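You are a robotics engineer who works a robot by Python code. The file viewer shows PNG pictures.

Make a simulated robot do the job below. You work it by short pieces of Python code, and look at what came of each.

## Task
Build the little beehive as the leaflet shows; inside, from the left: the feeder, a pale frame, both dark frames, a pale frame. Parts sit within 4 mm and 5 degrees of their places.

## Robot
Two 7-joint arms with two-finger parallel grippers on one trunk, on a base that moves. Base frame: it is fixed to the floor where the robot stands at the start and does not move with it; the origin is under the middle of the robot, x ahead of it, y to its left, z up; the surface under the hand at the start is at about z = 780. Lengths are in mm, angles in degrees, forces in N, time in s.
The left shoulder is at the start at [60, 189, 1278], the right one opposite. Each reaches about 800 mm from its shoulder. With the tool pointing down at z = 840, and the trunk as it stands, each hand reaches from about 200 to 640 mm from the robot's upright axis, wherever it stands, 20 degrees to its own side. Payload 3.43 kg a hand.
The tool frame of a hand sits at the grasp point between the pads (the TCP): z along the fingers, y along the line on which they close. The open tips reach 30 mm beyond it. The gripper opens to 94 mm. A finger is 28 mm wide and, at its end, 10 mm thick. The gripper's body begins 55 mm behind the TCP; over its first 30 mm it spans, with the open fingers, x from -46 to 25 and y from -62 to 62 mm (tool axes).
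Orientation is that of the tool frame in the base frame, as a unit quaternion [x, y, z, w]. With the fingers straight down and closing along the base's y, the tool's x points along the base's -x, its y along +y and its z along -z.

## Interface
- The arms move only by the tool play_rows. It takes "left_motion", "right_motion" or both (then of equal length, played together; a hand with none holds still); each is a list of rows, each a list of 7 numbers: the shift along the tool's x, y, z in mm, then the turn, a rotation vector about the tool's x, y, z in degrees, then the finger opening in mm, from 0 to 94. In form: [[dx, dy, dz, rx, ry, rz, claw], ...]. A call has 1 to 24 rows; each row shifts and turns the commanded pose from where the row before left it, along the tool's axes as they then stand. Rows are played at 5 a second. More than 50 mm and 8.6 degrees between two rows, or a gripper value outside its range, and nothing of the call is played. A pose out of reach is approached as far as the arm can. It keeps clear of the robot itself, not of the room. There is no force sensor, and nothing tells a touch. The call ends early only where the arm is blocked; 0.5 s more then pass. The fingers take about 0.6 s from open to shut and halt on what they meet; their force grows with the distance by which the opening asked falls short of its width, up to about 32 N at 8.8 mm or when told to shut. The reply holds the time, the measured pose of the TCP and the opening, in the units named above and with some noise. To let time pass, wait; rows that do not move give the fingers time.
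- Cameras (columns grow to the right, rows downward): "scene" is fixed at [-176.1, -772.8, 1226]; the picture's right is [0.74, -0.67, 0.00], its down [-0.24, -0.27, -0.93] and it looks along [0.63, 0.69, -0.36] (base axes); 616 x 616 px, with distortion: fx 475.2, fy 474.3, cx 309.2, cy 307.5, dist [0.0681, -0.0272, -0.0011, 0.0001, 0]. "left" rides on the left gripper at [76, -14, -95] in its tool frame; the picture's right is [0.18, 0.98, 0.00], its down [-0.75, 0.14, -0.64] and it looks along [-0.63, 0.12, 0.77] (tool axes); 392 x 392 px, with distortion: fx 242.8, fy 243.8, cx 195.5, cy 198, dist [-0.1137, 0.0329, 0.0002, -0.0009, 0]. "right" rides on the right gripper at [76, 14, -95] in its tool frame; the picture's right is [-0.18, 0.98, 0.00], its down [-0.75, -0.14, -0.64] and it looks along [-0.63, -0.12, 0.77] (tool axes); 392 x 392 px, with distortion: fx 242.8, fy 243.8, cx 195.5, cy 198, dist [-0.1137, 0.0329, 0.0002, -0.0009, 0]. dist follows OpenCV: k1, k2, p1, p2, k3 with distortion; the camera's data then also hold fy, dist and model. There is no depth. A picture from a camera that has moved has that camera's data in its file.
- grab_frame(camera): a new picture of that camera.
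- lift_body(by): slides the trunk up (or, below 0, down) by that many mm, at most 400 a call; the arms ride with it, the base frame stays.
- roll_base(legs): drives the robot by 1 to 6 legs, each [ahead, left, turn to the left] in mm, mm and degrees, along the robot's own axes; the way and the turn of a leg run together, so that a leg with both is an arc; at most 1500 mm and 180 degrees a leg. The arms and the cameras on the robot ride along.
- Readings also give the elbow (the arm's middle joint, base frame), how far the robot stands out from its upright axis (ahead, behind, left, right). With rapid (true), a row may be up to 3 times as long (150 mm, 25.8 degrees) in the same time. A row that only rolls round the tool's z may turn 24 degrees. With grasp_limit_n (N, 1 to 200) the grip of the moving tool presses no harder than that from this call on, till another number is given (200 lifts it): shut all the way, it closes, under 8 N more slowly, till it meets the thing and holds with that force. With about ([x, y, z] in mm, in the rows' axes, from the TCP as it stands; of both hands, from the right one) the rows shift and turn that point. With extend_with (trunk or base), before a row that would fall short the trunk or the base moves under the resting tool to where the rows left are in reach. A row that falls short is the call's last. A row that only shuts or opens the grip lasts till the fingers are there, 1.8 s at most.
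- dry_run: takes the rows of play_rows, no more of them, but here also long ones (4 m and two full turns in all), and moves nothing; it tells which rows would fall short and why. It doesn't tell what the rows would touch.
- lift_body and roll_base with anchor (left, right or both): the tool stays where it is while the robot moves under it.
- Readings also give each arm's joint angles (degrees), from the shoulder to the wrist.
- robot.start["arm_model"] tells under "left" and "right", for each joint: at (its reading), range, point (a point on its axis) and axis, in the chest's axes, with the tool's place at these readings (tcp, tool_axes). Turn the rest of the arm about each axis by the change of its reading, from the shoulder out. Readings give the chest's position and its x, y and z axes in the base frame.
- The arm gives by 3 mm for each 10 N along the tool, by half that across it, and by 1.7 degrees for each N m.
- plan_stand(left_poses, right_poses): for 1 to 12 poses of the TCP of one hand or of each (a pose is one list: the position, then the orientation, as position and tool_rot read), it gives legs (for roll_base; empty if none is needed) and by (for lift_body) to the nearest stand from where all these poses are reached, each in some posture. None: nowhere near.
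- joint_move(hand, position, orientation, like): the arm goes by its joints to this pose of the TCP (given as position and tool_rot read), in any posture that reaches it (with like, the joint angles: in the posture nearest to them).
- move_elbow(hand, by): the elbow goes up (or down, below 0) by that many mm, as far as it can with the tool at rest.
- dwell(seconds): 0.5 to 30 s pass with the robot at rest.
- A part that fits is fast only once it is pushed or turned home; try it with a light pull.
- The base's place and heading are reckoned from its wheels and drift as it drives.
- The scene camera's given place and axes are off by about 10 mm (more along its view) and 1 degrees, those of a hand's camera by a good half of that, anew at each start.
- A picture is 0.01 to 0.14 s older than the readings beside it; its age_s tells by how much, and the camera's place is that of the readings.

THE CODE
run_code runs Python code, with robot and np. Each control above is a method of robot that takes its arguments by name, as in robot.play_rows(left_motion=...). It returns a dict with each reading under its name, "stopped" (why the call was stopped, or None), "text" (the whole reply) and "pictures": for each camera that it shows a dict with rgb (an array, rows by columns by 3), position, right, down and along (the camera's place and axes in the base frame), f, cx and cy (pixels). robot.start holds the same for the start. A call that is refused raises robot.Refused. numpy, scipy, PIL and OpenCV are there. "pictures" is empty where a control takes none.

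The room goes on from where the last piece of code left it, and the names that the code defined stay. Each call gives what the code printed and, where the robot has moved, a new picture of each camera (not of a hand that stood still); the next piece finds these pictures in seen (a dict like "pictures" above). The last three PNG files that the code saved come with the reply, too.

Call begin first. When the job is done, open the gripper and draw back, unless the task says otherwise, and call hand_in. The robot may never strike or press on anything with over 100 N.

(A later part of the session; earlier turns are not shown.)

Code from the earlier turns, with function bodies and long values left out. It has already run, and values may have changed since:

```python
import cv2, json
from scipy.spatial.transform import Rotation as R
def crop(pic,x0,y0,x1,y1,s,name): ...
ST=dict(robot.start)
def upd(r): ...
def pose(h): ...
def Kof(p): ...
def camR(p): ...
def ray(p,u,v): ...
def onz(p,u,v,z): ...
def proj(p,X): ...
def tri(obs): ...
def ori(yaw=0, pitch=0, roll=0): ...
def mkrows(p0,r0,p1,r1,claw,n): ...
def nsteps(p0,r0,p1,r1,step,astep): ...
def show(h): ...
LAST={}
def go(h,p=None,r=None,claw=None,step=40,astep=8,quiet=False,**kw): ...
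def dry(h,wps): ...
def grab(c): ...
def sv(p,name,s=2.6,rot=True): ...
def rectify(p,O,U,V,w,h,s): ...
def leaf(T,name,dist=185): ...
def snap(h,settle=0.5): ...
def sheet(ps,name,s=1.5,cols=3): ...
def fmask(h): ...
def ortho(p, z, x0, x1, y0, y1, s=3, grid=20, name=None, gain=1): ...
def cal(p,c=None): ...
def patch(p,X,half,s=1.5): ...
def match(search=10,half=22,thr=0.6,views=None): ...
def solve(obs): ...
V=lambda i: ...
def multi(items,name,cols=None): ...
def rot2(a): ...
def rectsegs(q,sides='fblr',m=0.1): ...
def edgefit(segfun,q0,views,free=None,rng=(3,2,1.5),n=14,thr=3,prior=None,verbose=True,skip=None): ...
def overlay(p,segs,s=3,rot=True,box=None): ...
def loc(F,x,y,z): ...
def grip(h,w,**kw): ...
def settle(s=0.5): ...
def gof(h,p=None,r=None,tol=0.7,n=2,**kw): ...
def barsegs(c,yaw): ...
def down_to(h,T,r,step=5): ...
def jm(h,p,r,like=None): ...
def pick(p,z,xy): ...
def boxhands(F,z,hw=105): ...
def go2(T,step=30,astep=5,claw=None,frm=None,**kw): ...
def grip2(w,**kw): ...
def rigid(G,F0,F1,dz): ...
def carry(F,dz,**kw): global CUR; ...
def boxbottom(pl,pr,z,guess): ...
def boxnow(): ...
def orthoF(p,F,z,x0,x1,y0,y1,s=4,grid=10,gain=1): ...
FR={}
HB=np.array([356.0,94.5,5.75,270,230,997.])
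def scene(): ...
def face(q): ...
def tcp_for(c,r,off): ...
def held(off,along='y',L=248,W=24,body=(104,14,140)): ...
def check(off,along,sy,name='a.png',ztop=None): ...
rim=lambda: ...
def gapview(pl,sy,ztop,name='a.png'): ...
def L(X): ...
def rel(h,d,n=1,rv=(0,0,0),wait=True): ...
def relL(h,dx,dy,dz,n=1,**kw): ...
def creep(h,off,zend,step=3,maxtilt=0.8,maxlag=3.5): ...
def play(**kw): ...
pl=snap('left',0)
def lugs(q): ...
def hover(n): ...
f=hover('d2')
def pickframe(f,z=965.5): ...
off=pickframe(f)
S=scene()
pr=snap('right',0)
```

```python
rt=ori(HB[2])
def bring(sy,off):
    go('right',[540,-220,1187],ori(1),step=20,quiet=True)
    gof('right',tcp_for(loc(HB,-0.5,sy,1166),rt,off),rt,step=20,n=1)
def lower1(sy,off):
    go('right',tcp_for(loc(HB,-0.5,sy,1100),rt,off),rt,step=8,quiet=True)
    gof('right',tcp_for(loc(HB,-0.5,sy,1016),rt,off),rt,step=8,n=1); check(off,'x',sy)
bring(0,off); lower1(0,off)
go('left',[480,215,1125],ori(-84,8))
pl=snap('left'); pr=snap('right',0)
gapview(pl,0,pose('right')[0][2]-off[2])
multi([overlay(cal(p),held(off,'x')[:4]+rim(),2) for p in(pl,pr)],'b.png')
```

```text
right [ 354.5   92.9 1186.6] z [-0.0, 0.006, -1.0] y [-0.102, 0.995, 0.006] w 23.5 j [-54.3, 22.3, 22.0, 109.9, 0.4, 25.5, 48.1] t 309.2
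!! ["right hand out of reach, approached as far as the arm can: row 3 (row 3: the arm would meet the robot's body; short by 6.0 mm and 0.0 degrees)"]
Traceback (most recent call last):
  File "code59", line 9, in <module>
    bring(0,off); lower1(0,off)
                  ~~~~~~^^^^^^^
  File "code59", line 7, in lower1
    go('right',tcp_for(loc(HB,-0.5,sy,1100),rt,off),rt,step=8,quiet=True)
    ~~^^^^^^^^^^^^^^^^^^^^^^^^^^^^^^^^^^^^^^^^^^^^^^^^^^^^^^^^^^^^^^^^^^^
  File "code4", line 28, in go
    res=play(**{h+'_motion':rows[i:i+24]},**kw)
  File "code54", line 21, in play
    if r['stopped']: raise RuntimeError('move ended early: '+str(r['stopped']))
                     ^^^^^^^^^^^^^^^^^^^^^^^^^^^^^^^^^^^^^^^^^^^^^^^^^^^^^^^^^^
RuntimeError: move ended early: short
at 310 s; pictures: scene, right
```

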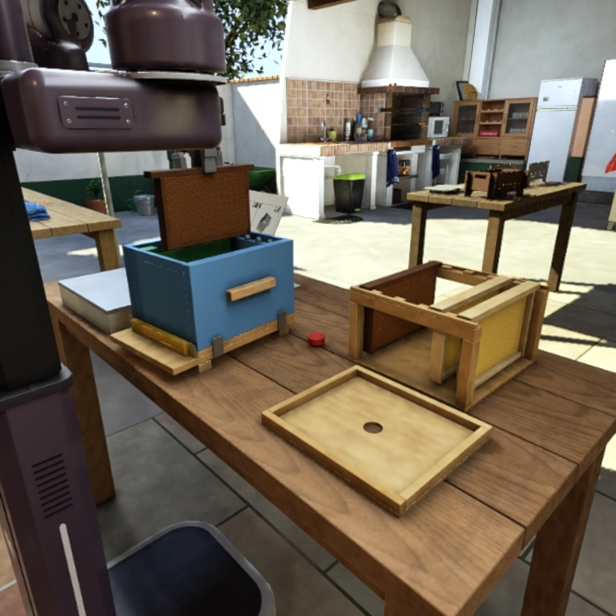

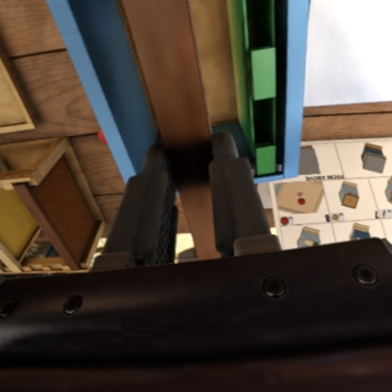

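```python
show('right'); print(LAST['r']['text'])
for dx in (6,12,20,30):
    a=tcp_for(loc(HB,dx,0,1160),rt,off); print(dx,end=' '); dry('right',[(a,rt)]+[(a-[0,0,k],rt) for k in range(15,170,15)])
```

```text
right [ 356.    93.4 1170.2] z [-0.0, 0.006, -1.0] y [-0.102, 0.995, 0.006] w 23.5 j [-54.0, 24.3, 23.2, 109.2, 0.5, 23.0, 47.8] t 310.2
time_s: 310.2
left_position: [471.8, 298.3, 1108.7]
left_tool_rot: [0.666, 0.742, -0.05, 0.052]
left_grip_width: 94.2
left_joint angles: [23.4, 21.5, 47.8, 90.7, 19.4, 23.9, -125.3]
left_elbow: [355.1, 274.4, 1553.8]
right_position: [356.0, 93.4, 1170.2]
right_tool_rot: [-0.051, 0.999, 0.003, 0.0]
right_grip_width: 23.5
right_joint angles: [-54.0, 24.3, 23.2, 109.2, 0.5, 23.0, 47.8]
right_elbow: [273.1, -21.6, 1611.2]
right hand out of reach, approached as far as the arm can: row 3 (row 3: the arm would meet the robot's body; short by 6.0 mm and 0.0 degrees)
right joints allow a turn about the tool's z of: [120.0, -220.0]
trunk travel left (down, up): [-956.0, 34.0]
robot x, y, heading: [90.7, 0.3, -0.2]
stands out: [443.0, 230.0, 416.0, 279.0]
chest position: [93.1, 2.4, 1382.8]
chest axes: [[1.0, -0.0003, -0.0012], [0.0003, 1.0, -0.0013], [0.0012, 0.0013, 1.0]]
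6 every row is in reach
12 every row is in reach
20 every row is in reach
30 every row is in reach
at 310 s; pictures: scene
```

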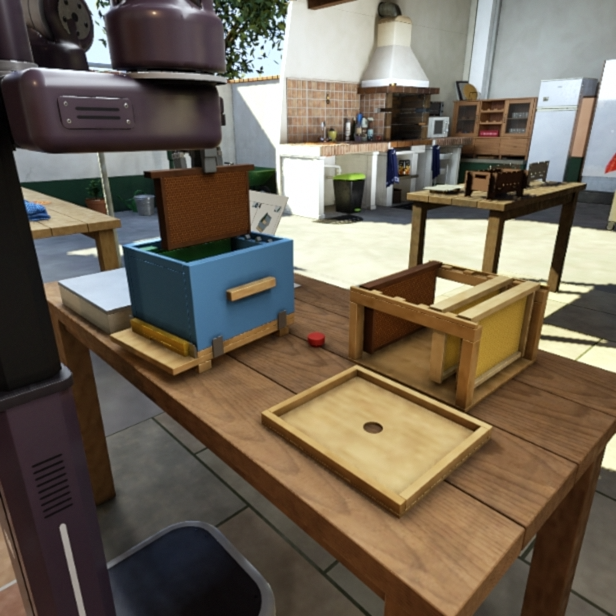

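```python
go('right',[385,95,1190],rt,step=10)
pl0=snap('left',0); q0=edgefit(lambda q:rectsegs(q,'bl'),HB,[cal(pl0)],free=[0,1,2],rng=(3,1.5),n=24)
r=upd(robot.roll_base(legs=[[-25,0,0]])); print(ST['robot x, y, heading'],r['stopped']); show('right'); show('left')
gof('left',[471,298,1109],ori(-84,8),n=1)
pl1=snap('left',0); q1=edgefit(lambda q:rectsegs(q,'bl'),HB,[cal(pl1)],free=[0,1,2],rng=(3,1.5),n=24)
pr=snap('right',0); edgefit(lambda q:rectsegs(q,'blr'),HB,[cal(pr)],free=[0,1,2],rng=(3,1.5),n=24)
multi([overlay(cal(p),rim(),2) for p in(pl1,pr)],'b.png')
```

```text
right [ 385.    94.6 1191.3] z [0.002, -0.002, -1.0] y [-0.1, 0.995, -0.002] w 23.5 j [-50.5, 24.5, 20.4, 105.9, -0.4, 29.1, 45.1] t 311.4
view 84 left [ 472.   298.4 1108.6]
[356.02, 92.11, 5.78, 270.0, 230.0, 997.0] n 31 med px 0.09
[65.9, -0.5, -0.1] None
right [ 357.6   93.8 1191.4] z [0.002, -0.004, -1.0] y [-0.102, 0.995, -0.004] w 23.5 j [-50.5, 24.5, 20.4, 106.0, -0.2, 29.2, 45.0] t 312.8
left [ 444.1  297.3 1109.1] z [0.013, -0.143, -0.99] y [0.994, 0.109, -0.002] w 94.2 j [23.5, 21.4, 47.8, 90.8, 19.5, 23.8, -125.4] t 312.8
left [ 470.1  299.1 1109.1] z [0.017, -0.139, -0.99] y [0.995, 0.098, 0.003] w 94.2 j [22.0, 24.9, 45.2, 86.9, 17.5, 26.2, -122.3] t 316.2
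view 85 left [ 470.1  299.1 1109.1]
[356.49, 92.26, 5.82, 270.0, 230.0, 997.0] n 32 med px 0.1
view 86 right [ 361.    93.3 1191.1]
[357.88, 94.4, 5.77, 270.0, 230.0, 997.0] n 40 med px 0.18
at 316 s; pictures: scene, right, b.png
```

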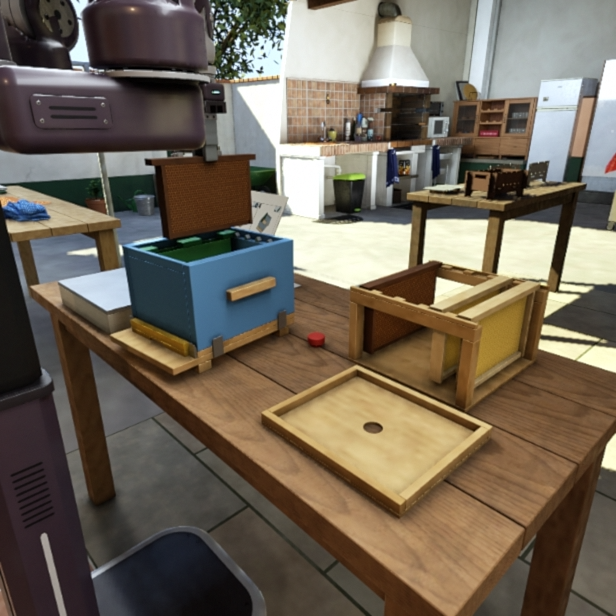

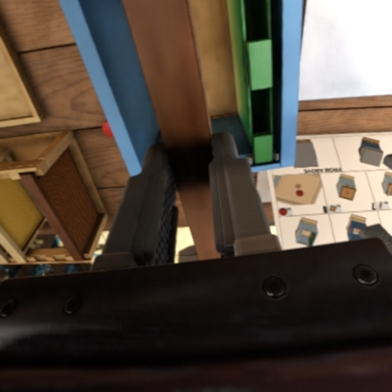

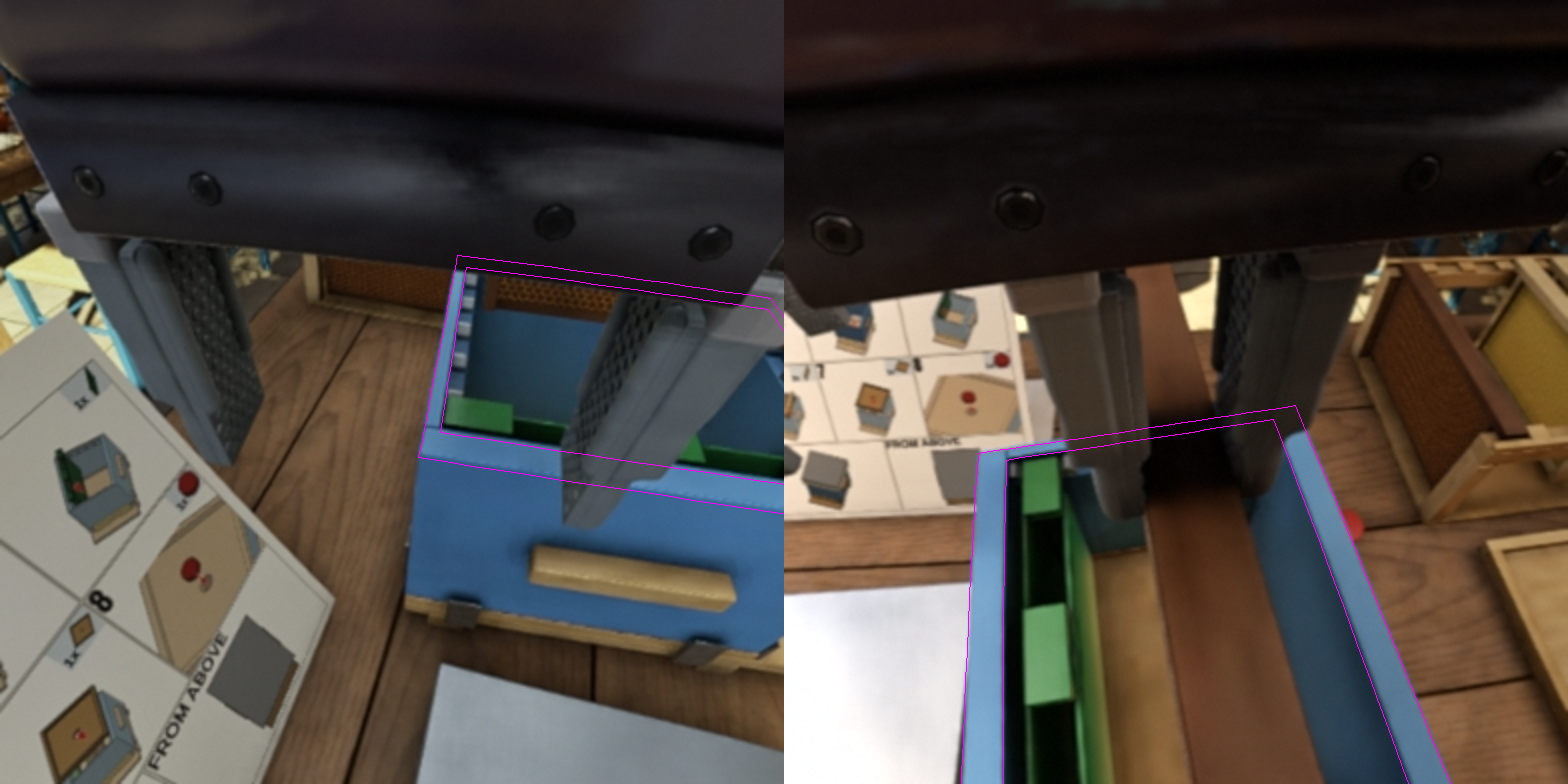

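```python
HB[0]+=0.4
gof('right',tcp_for(loc(HB,-0.5,0,1160),rt,off),rt,step=10,n=1)
lower1(0,off)
go('left',[480,215,1125],ori(-84,8))
pl=snap('left'); pr=snap('right',0)
gapview(pl,0,pose('right')[0][2]-off[2])
multi([overlay(cal(p),held(off,'x')[:4]+rim(),2) for p in(pl,pr)],'b.png')
```

```text
right [ 358.4   93.9 1177.5] z [0.006, 0.002, -1.0] y [-0.108, 0.994, 0.002] w 23.5 j [-50.8, 25.2, 21.5, 106.3, -0.2, 26.6, 44.7] t 318.6
right [ 355.6   93.3 1034.2] z [0.004, 0.008, -1.0] y [-0.098, 0.995, 0.008] w 23.5 j [-50.8, 46.1, 28.9, 94.6, 1.2, 9.9, 43.8] t 324.8
held centre local [-0.9 -1. ] z 1015.1003814625008
left [ 480.2  212.1 1127.1] z [0.01, -0.129, -0.992] y [0.995, 0.104, -0.004] w 94.2 j [7.9, 21.2, 44.3, 91.3, 17.9, 24.9, -108.1] t 325.8
view 87 left [ 480.   212.1 1126.9]
view 88 right [ 355.7   93.  1034.2]
cam local [123.8 190.8] 1212.0876072632177
[125.55] n 6 med px 0.06
[134.02] n 20 med px 0.08
lug end to outer wall 8.462886207595957 (9+gap)
at 326 s; pictures: scene, right, left, a.png, b.png
```

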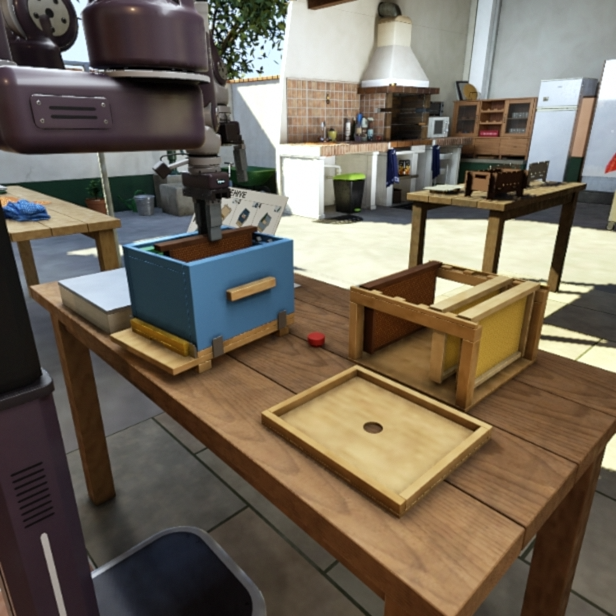

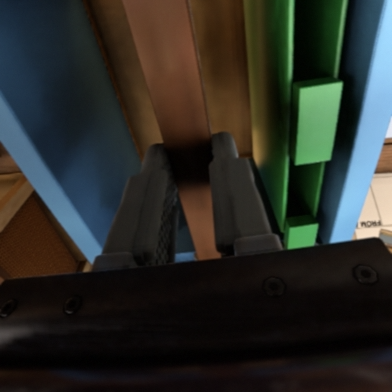

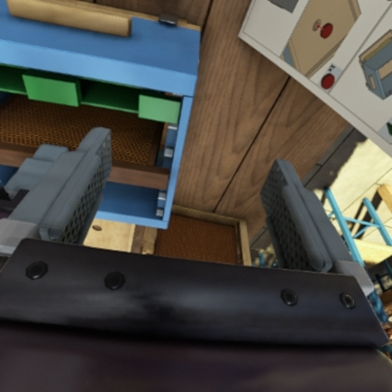

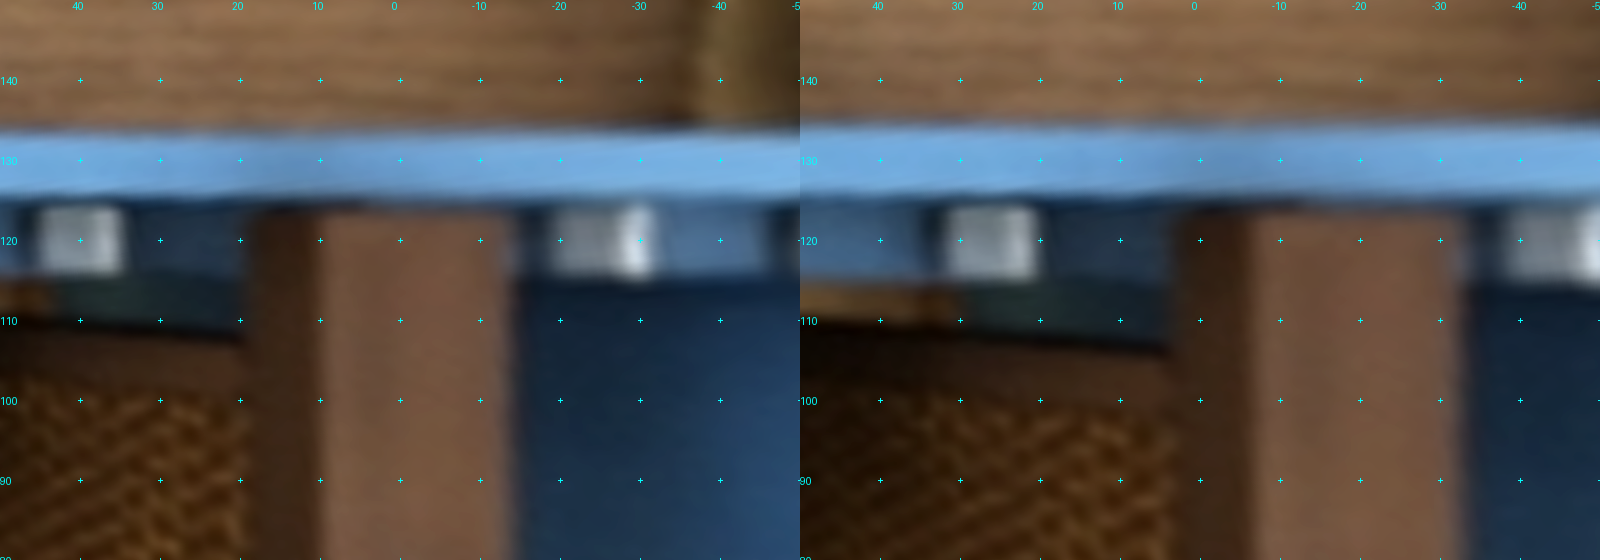

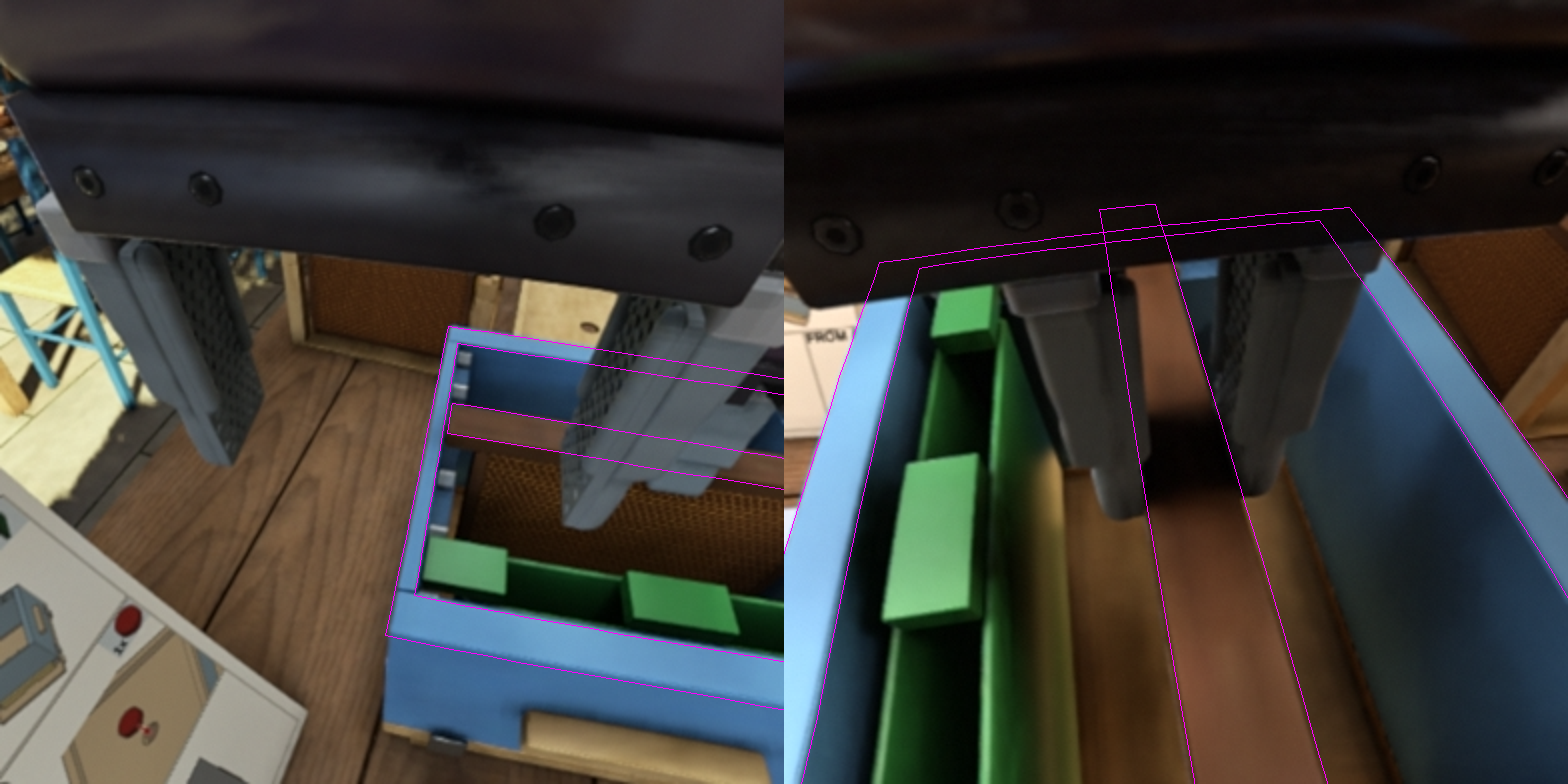

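```python
def creep(h,off,zend,xy=None,step=3,maxtilt=0.8,maxlag=3.2,gain=0.5):
    p0,r0=pose(h); c=L(p0+r0.apply(off)); zc=c[2]
    while zc>zend+0.05:
        d=min(step,zc-zend); zc-=d
        e=np.zeros(2) if xy is None else np.clip((np.array(xy)-c[:2])*gain,-0.8,0.8)
        relL(h,e[0],e[1],-d,1)
        p,r=pose(h); c=L(p+r.apply(off)); tl=R.from_euler('z',-HB[2],degrees=True).apply(np.degrees((r*r0.inv()).as_rotvec()))
        print('   cmd z %.1f'%zc,'at',c,'tilt',tl)
        if np.abs(tl[:2]).max()>maxtilt or c[2]-zc>maxlag: print('CONTACT'); return False
    return True
creep('right',off,991.5,(-1.1,0))
pl=snap('left',0); gapview(pl,0,pose('right')[0][2]-off[2])
```

```text
cmd z 1012.1 at [  -0.8   -1.6 1012.4] tilt [0.  0.1 0. ]
   cmd z 1009.1 at [   0.     0.2 1009.5] tilt [0. 0. 0.]
   cmd z 1006.1 at [   0.1   -0.5 1007.1] tilt [0.  0.1 0. ]
   cmd z 1003.1 at [  -0.2   -0.6 1004.9] tilt [0. 0. 0.]
   cmd z 1000.1 at [  -1.6    0.  1000.5] tilt [0. 0. 0.]
   cmd z 997.1 at [ -0.8   0.  998.6] tilt [0. 0. 0.]
   cmd z 994.1 at [ -1.    0.5 993.9] tilt [0. 0. 0.]
   cmd z 991.5 at [ -2.2  -0.7 992.5] tilt [-0.2 -0.1 -0. ]
view 89 left [ 479.9  212.3 1126.8]
cam local [123.8 191.1] 1211.9882941158207
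[125.68] n 6 med px 0.04
[134.12] n 20 med px 0.07
lug end to outer wall 8.441251069052925 (9+gap)
at 335 s; pictures: scene, right, a.png
```

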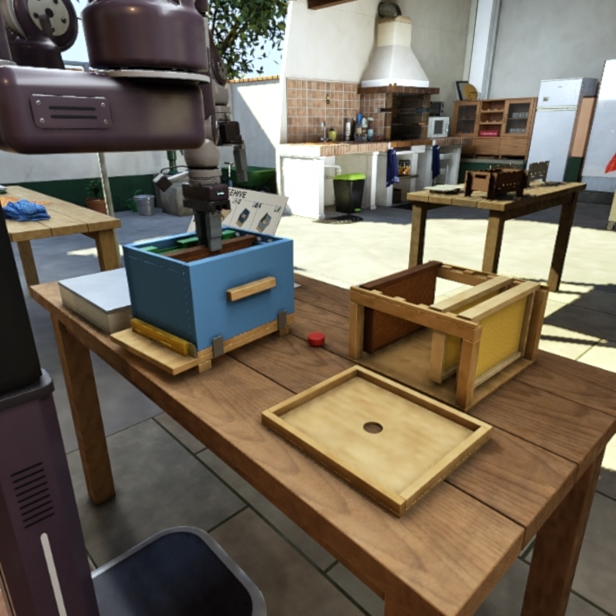

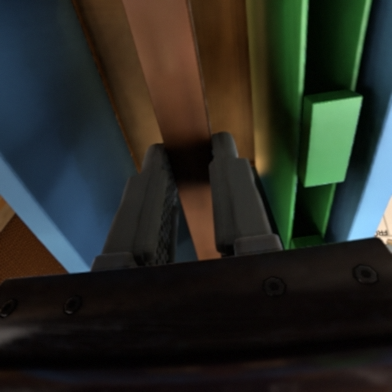

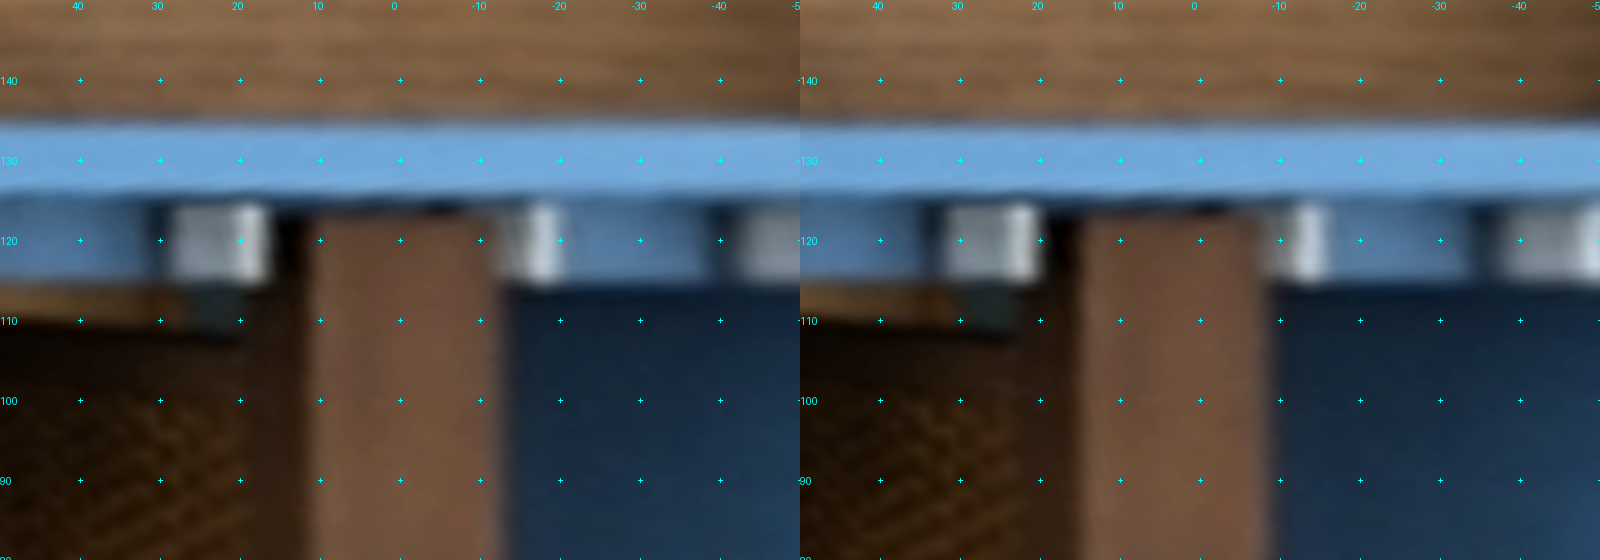

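```python
def release(w=27.5):
    grip('right',w); settle(); show('right'); rel('right',[0,0,18],6); rel('right',[0,0,40],3)
release()
pl=snap('left',0); gapview(pl,0,992.7,'b.png')
def torack():
    go('right',[430,-20,1110],ori(3),quiet=True); go('right',[520,-150,1110],ori(0),quiet=True)
torack(); f=hover('d1')
```

```text
right [ 355.2   93.6 1010.7] z [-0.006, -0.002, -1.0] y [-0.098, 0.995, -0.002] w 27.5 j [-51.1, 50.6, 29.1, 91.2, 0.4, 9.1, 45.1] t 336.0
right [ 355.1   93.6 1010.8] z [-0.002, -0.002, -1.0] y [-0.1, 0.995, -0.002] w 27.5 j [-51.1, 50.6, 29.2, 91.2, 0.4, 9.1, 45.1] t 336.5
view 90 left [ 480.   212.3 1126.9]
cam local [123.8 191.1] 1212.08816869998
[125.63] n 6 med px 0.04
[134.09] n 20 med px 0.07
lug end to outer wall 8.452923960100264 (9+gap)
right [ 597.1 -219.4 1090.6] z [-0.006, 0.002, -1.0] y [0.0, 1.0, 0.002] w 42.6 j [3.8, 53.2, 16.9, 75.2, 0.1, 34.8, -3.9] t 344.6
right [ 613.4 -219.  1002.6] z [0.006, -0.004, -1.0] y [0.0, 1.0, -0.004] w 42.6 j [3.5, 69.1, 15.8, 62.5, -0.3, 32.0, -3.3] t 347.7
view 91 right [ 613.4 -219.  1002.6]
[614.53, -218.47, 0.4, 248.0, 24.0, 945.5] n 24 med px 0.22
at 348 s; pictures: scene, right, b.png, a.png
```

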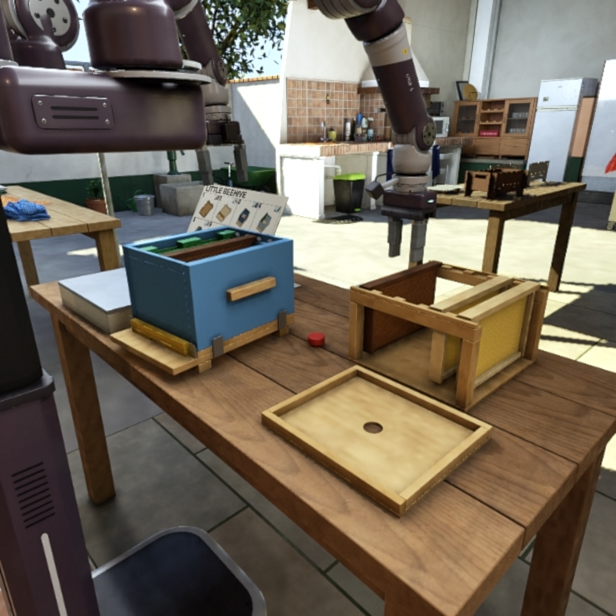

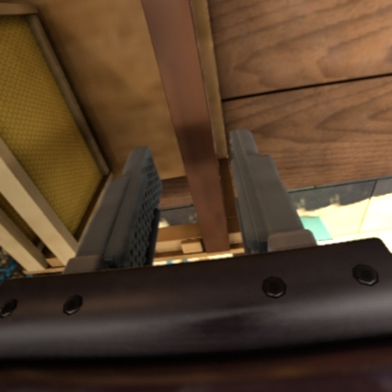

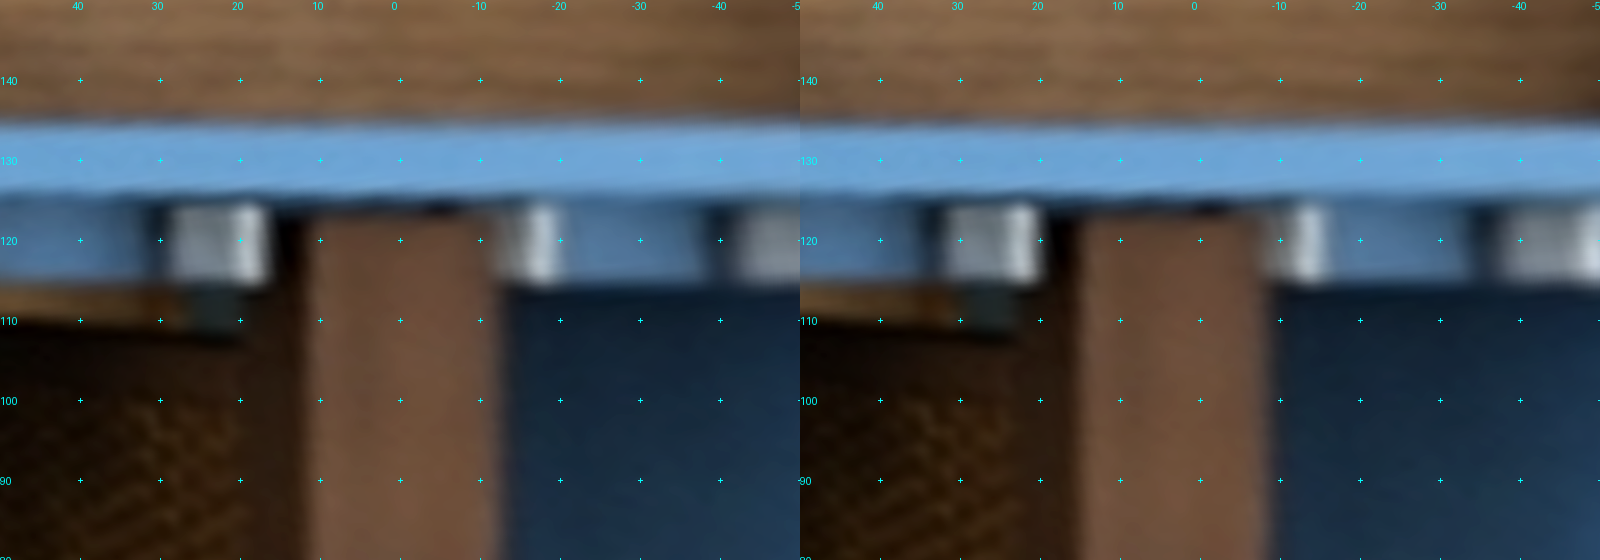

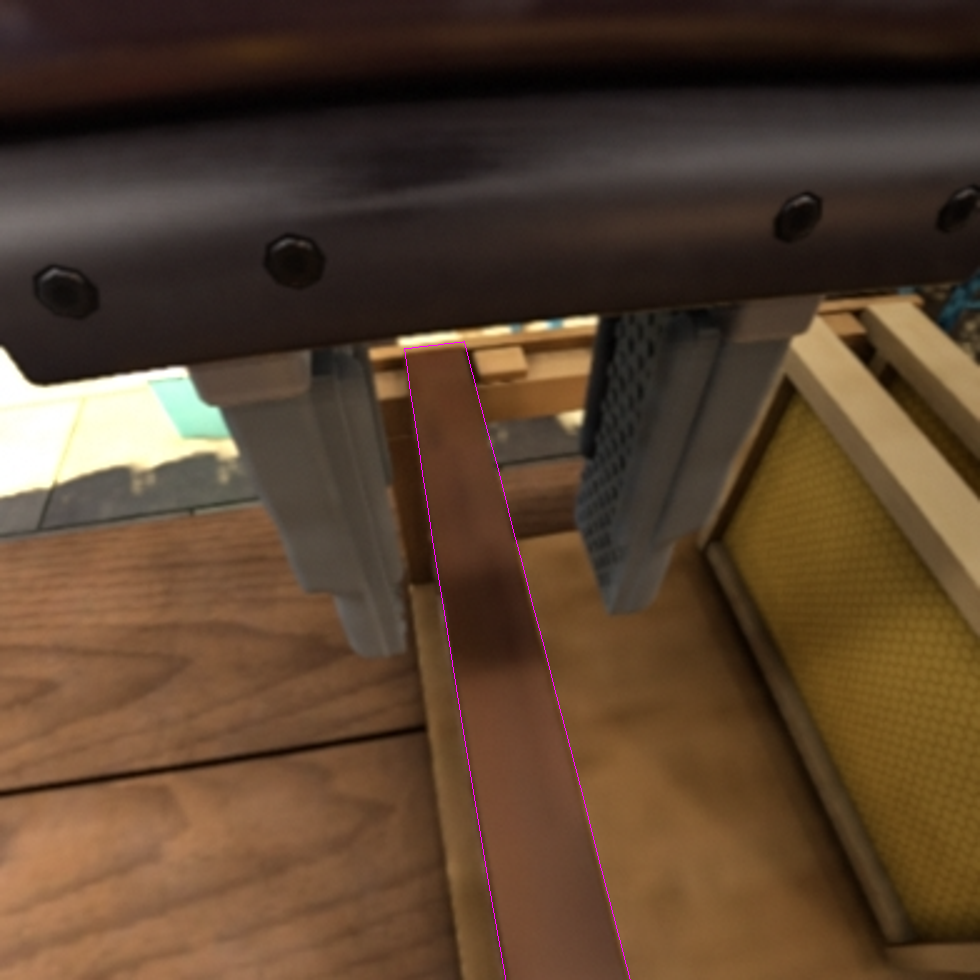

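```python
off=pickframe(f); bring(-37,off)
S=scene(); pl=snap('left',0)
multi([overlay(cal(pl),held(off,'x',body=(108,12,144))+rim(),2),overlay(S,held(off,'x',body=(108,12,144)),4,rot=False,box=(110,130,306,326))],'a.png')
```

```text
right [ 614.  -219.5  966. ] z [-0.002, 0.004, -1.0] y [0.0, 1.0, 0.004] w 42.6 j [3.6, 76.5, 14.6, 56.6, 0.3, 32.2, -3.9] t 350.6
right [ 614.2 -219.9  966. ] z [-0.004, 0.002, -1.0] y [0.0, 1.0, 0.002] w 23.2 j [3.6, 76.6, 14.6, 56.6, 0.2, 32.4, -3.8] t 351.4
view 92 right [ 614.1 -219.8  966. ]
right [ 614.  -218.6 1136.5] z [-0.002, 0.0, -1.0] y [0.004, 1.0, -0.0] w 23.3 j [3.5, 50.1, 14.8, 73.3, 0.0, 41.8, -3.3] t 356.1
off [ 0.1  0.  19.5]
right [ 358.9   57.5 1185.7] z [0.004, -0.006, -1.0] y [-0.098, 0.995, -0.006] w 23.3 j [-46.9, 18.5, 27.2, 108.6, -0.8, 25.7, 42.0] t 363.9
view 93 left [ 481.7  212.1 1125.5]
at 364 s; pictures: scene, right, a.png
```

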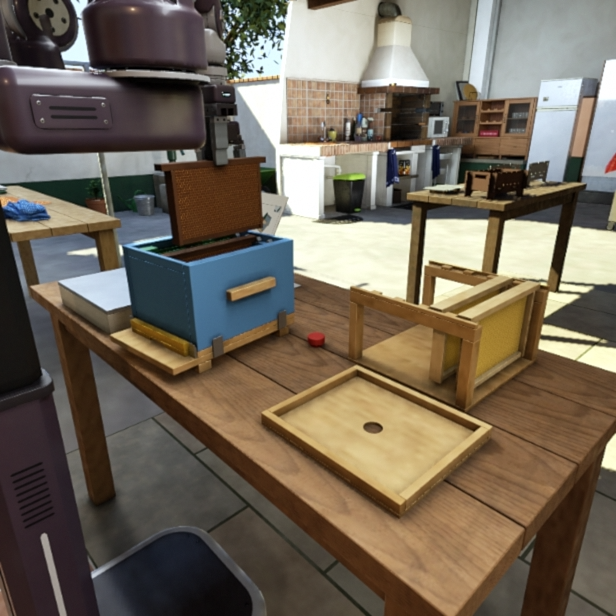

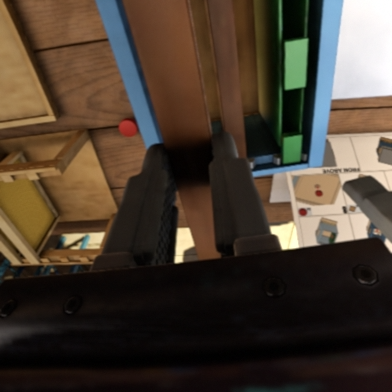

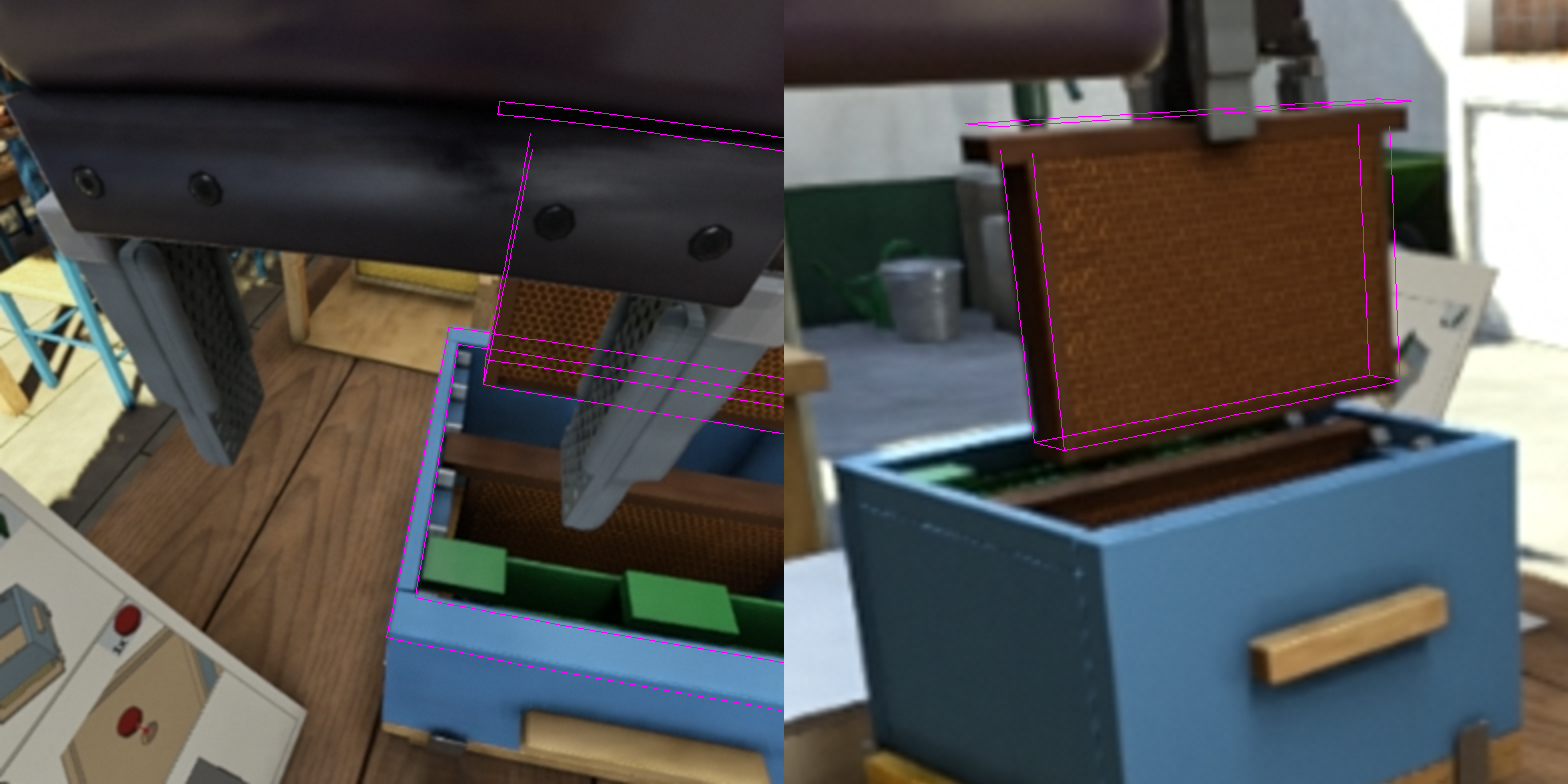

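```python
lower1(-37,off)
pl=snap('left',0); gapview(pl,-37,pose('right')[0][2]-off[2])
```

```text
right [ 360.4   55.9 1036.7] z [-0.002, 0.004, -1.0] y [-0.098, 0.995, 0.004] w 23.3 j [-46.3, 40.8, 35.5, 96.1, 1.7, 7.4, 39.1] t 370.8
held centre local [  0.  -38.7] z 1017.200182799191
view 94 left [ 481.6  212.2 1125.5]
cam local [123.7 190.1] 1212.3897941753446
[126.56] n 6 med px 0.02
[134.9] n 20 med px 0.11
lug end to outer wall 8.339511403595168 (9+gap)
at 371 s; pictures: scene, right, a.png
```

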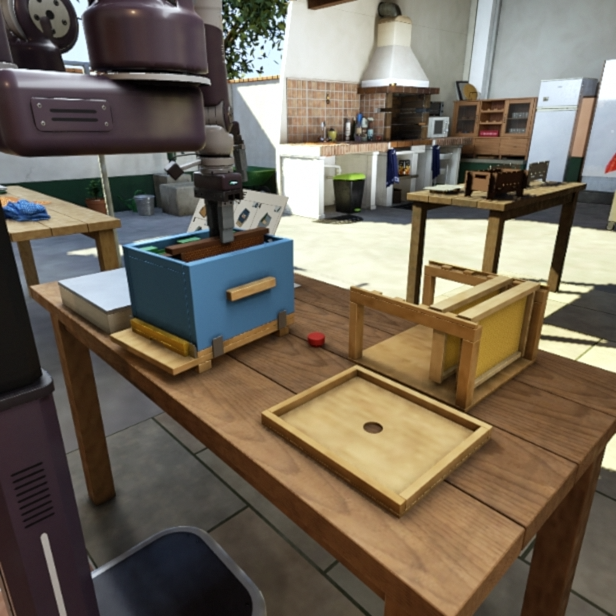

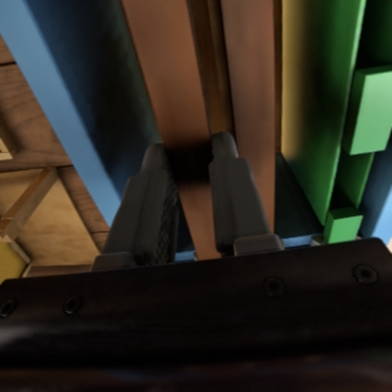

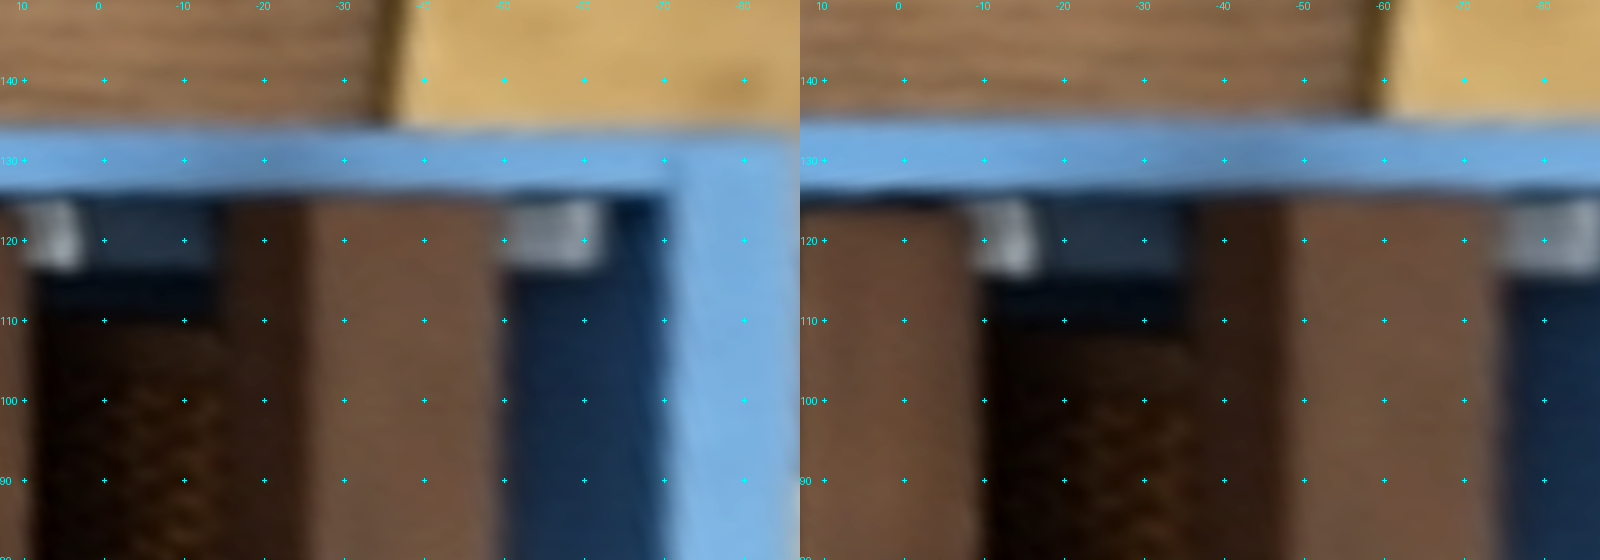

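```python
relL('right',-1.4,1.5,0); check(off,'x',0)
ok=creep('right',off,991.5,(-1.4,-37))
pl=snap('left',0); gapview(pl,-37,pose('right')[0][2]-off[2])
```

```text
held centre local [ -1.3 -35.6] z 1016.3001827991909
   cmd z 1013.3 at [  -2.4  -37.7 1013.3] tilt [0. 0. 0.]
   cmd z 1010.3 at [  -2.6  -38.5 1012.8] tilt [-0.1  0.3  0. ]
   cmd z 1007.3 at [  -0.8  -36.6 1007.1] tilt [ 0.1  0.1 -0.1]
   cmd z 1004.3 at [  -0.   -38.6 1004.4] tilt [ 0.   0.1 -0.1]
   cmd z 1001.3 at [  -1.1  -36.6 1001.2] tilt [ 0.1 -0.  -0.1]
   cmd z 998.3 at [ -2.4 -35.9 999.4] tilt [ 0.1 -0.  -0.1]
   cmd z 995.3 at [ -0.8 -36.7 994.2] tilt [ 0.   0.1 -0.1]
   cmd z 992.3 at [ -1.8 -36.  994.1] tilt [-0.  -0.5 -0. ]
   cmd z 991.5 at [ -1.7 -36.  994. ] tilt [-0.  -0.3 -0. ]
view 95 left [ 480.   212.1 1127. ]
cam local [123.4 190. ] 1212.4902156597623
[126.45] n 6 med px 0.12
[134.85] n 20 med px 0.15
lug end to outer wall 8.405223747304703 (9+gap)
at 381 s; pictures: scene, right, a.png
```

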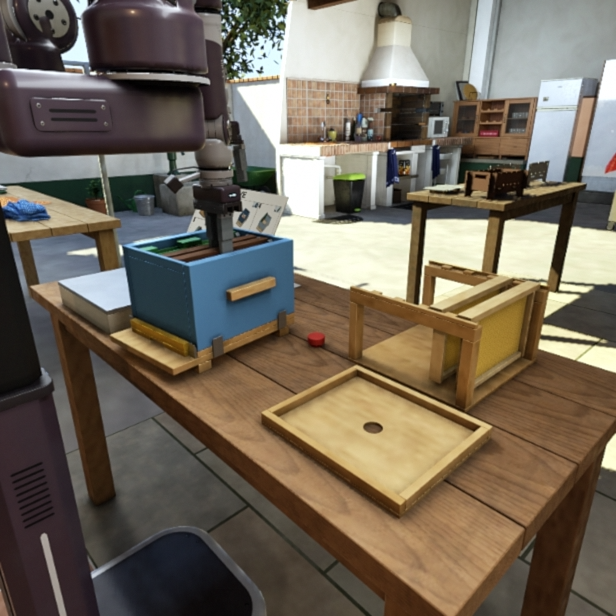

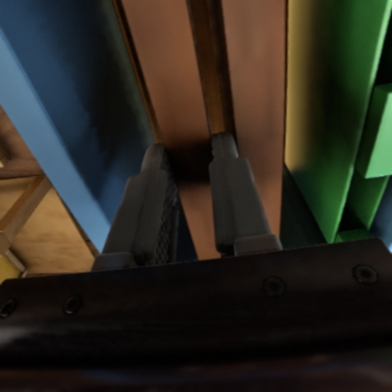

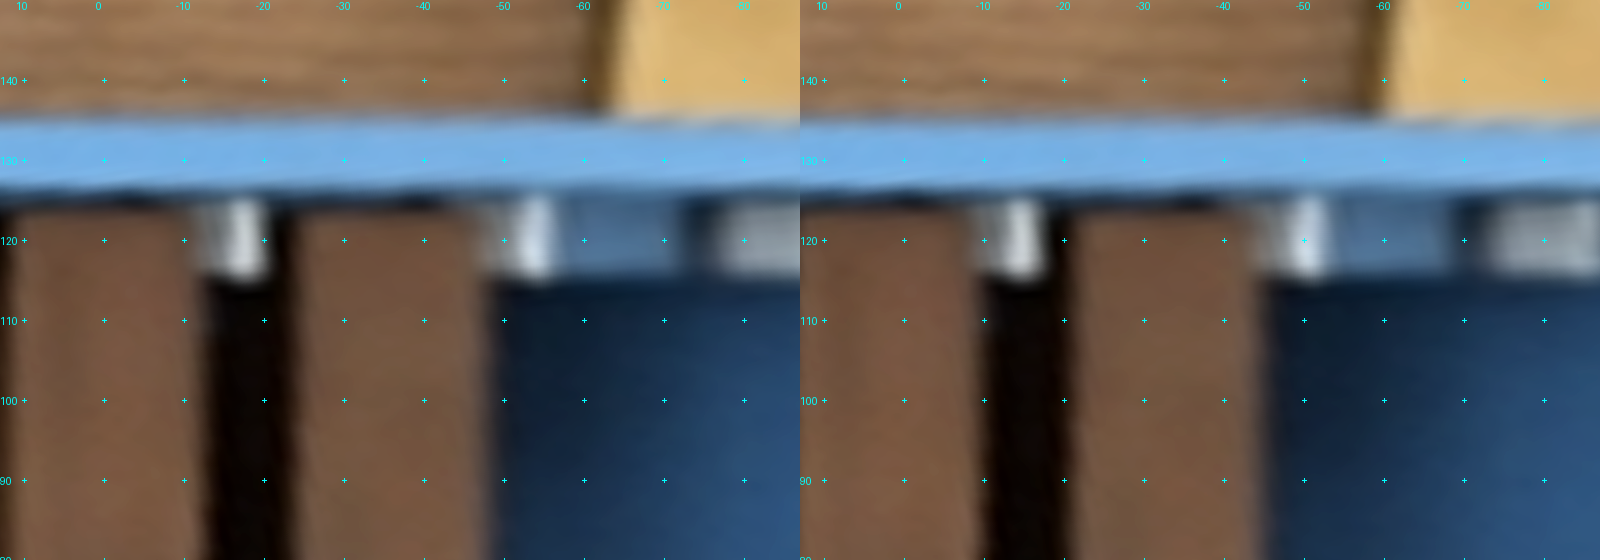

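```python
release()
pl=snap('left',0); gapview(pl,-20,992.7,'b.png')
go('left',[477,255,1120],ori(-84,8))
torack(); f=hover('p1')
```

```text
right [ 358.7   59.4 1011.2] z [-0.0, 0.004, -1.0] y [-0.1, 0.995, 0.004] w 27.3 j [-46.9, 45.2, 36.2, 93.1, 0.4, 5.3, 40.9] t 381.9
right [ 358.8   59.2 1011.3] z [-0.0, 0.004, -1.0] y [-0.098, 0.995, 0.004] w 27.3 j [-46.9, 45.2, 36.2, 93.1, 0.5, 5.3, 40.8] t 382.5
view 96 left [ 481.2  212.6 1126.7]
cam local [123.5 190.1] 1212.4899856197114
[125.99] n 6 med px 0.21
[134.36] n 20 med px 0.08
lug end to outer wall 8.36209897542686 (9+gap)
left [ 477.1  255.2 1120.8] z [0.022, -0.143, -0.989] y [0.994, 0.105, 0.007] w 94.2 j [15.2, 21.1, 45.9, 89.5, 19.3, 25.5, -116.7] t 386.8
right [ 600.8 -378.6 1092.1] z [0.002, 0.002, -1.0] y [0.002, 1.0, 0.002] w 42.5 j [21.9, 59.1, 15.1, 63.0, 0.2, 42.6, -21.9] t 391.7
right [ 613.6 -374.9 1003.1] z [0.002, -0.002, -1.0] y [0.002, 1.0, -0.002] w 42.5 j [21.0, 75.9, 12.6, 50.1, -0.1, 41.2, -20.9] t 394.8
view 97 right [ 613.6 -374.9 1003.1]
[614.34, -375.66, 0.12, 248.0, 24.0, 945.5] n 24 med px 0.14
at 395 s; pictures: scene, right, left, b.png, a.png
```

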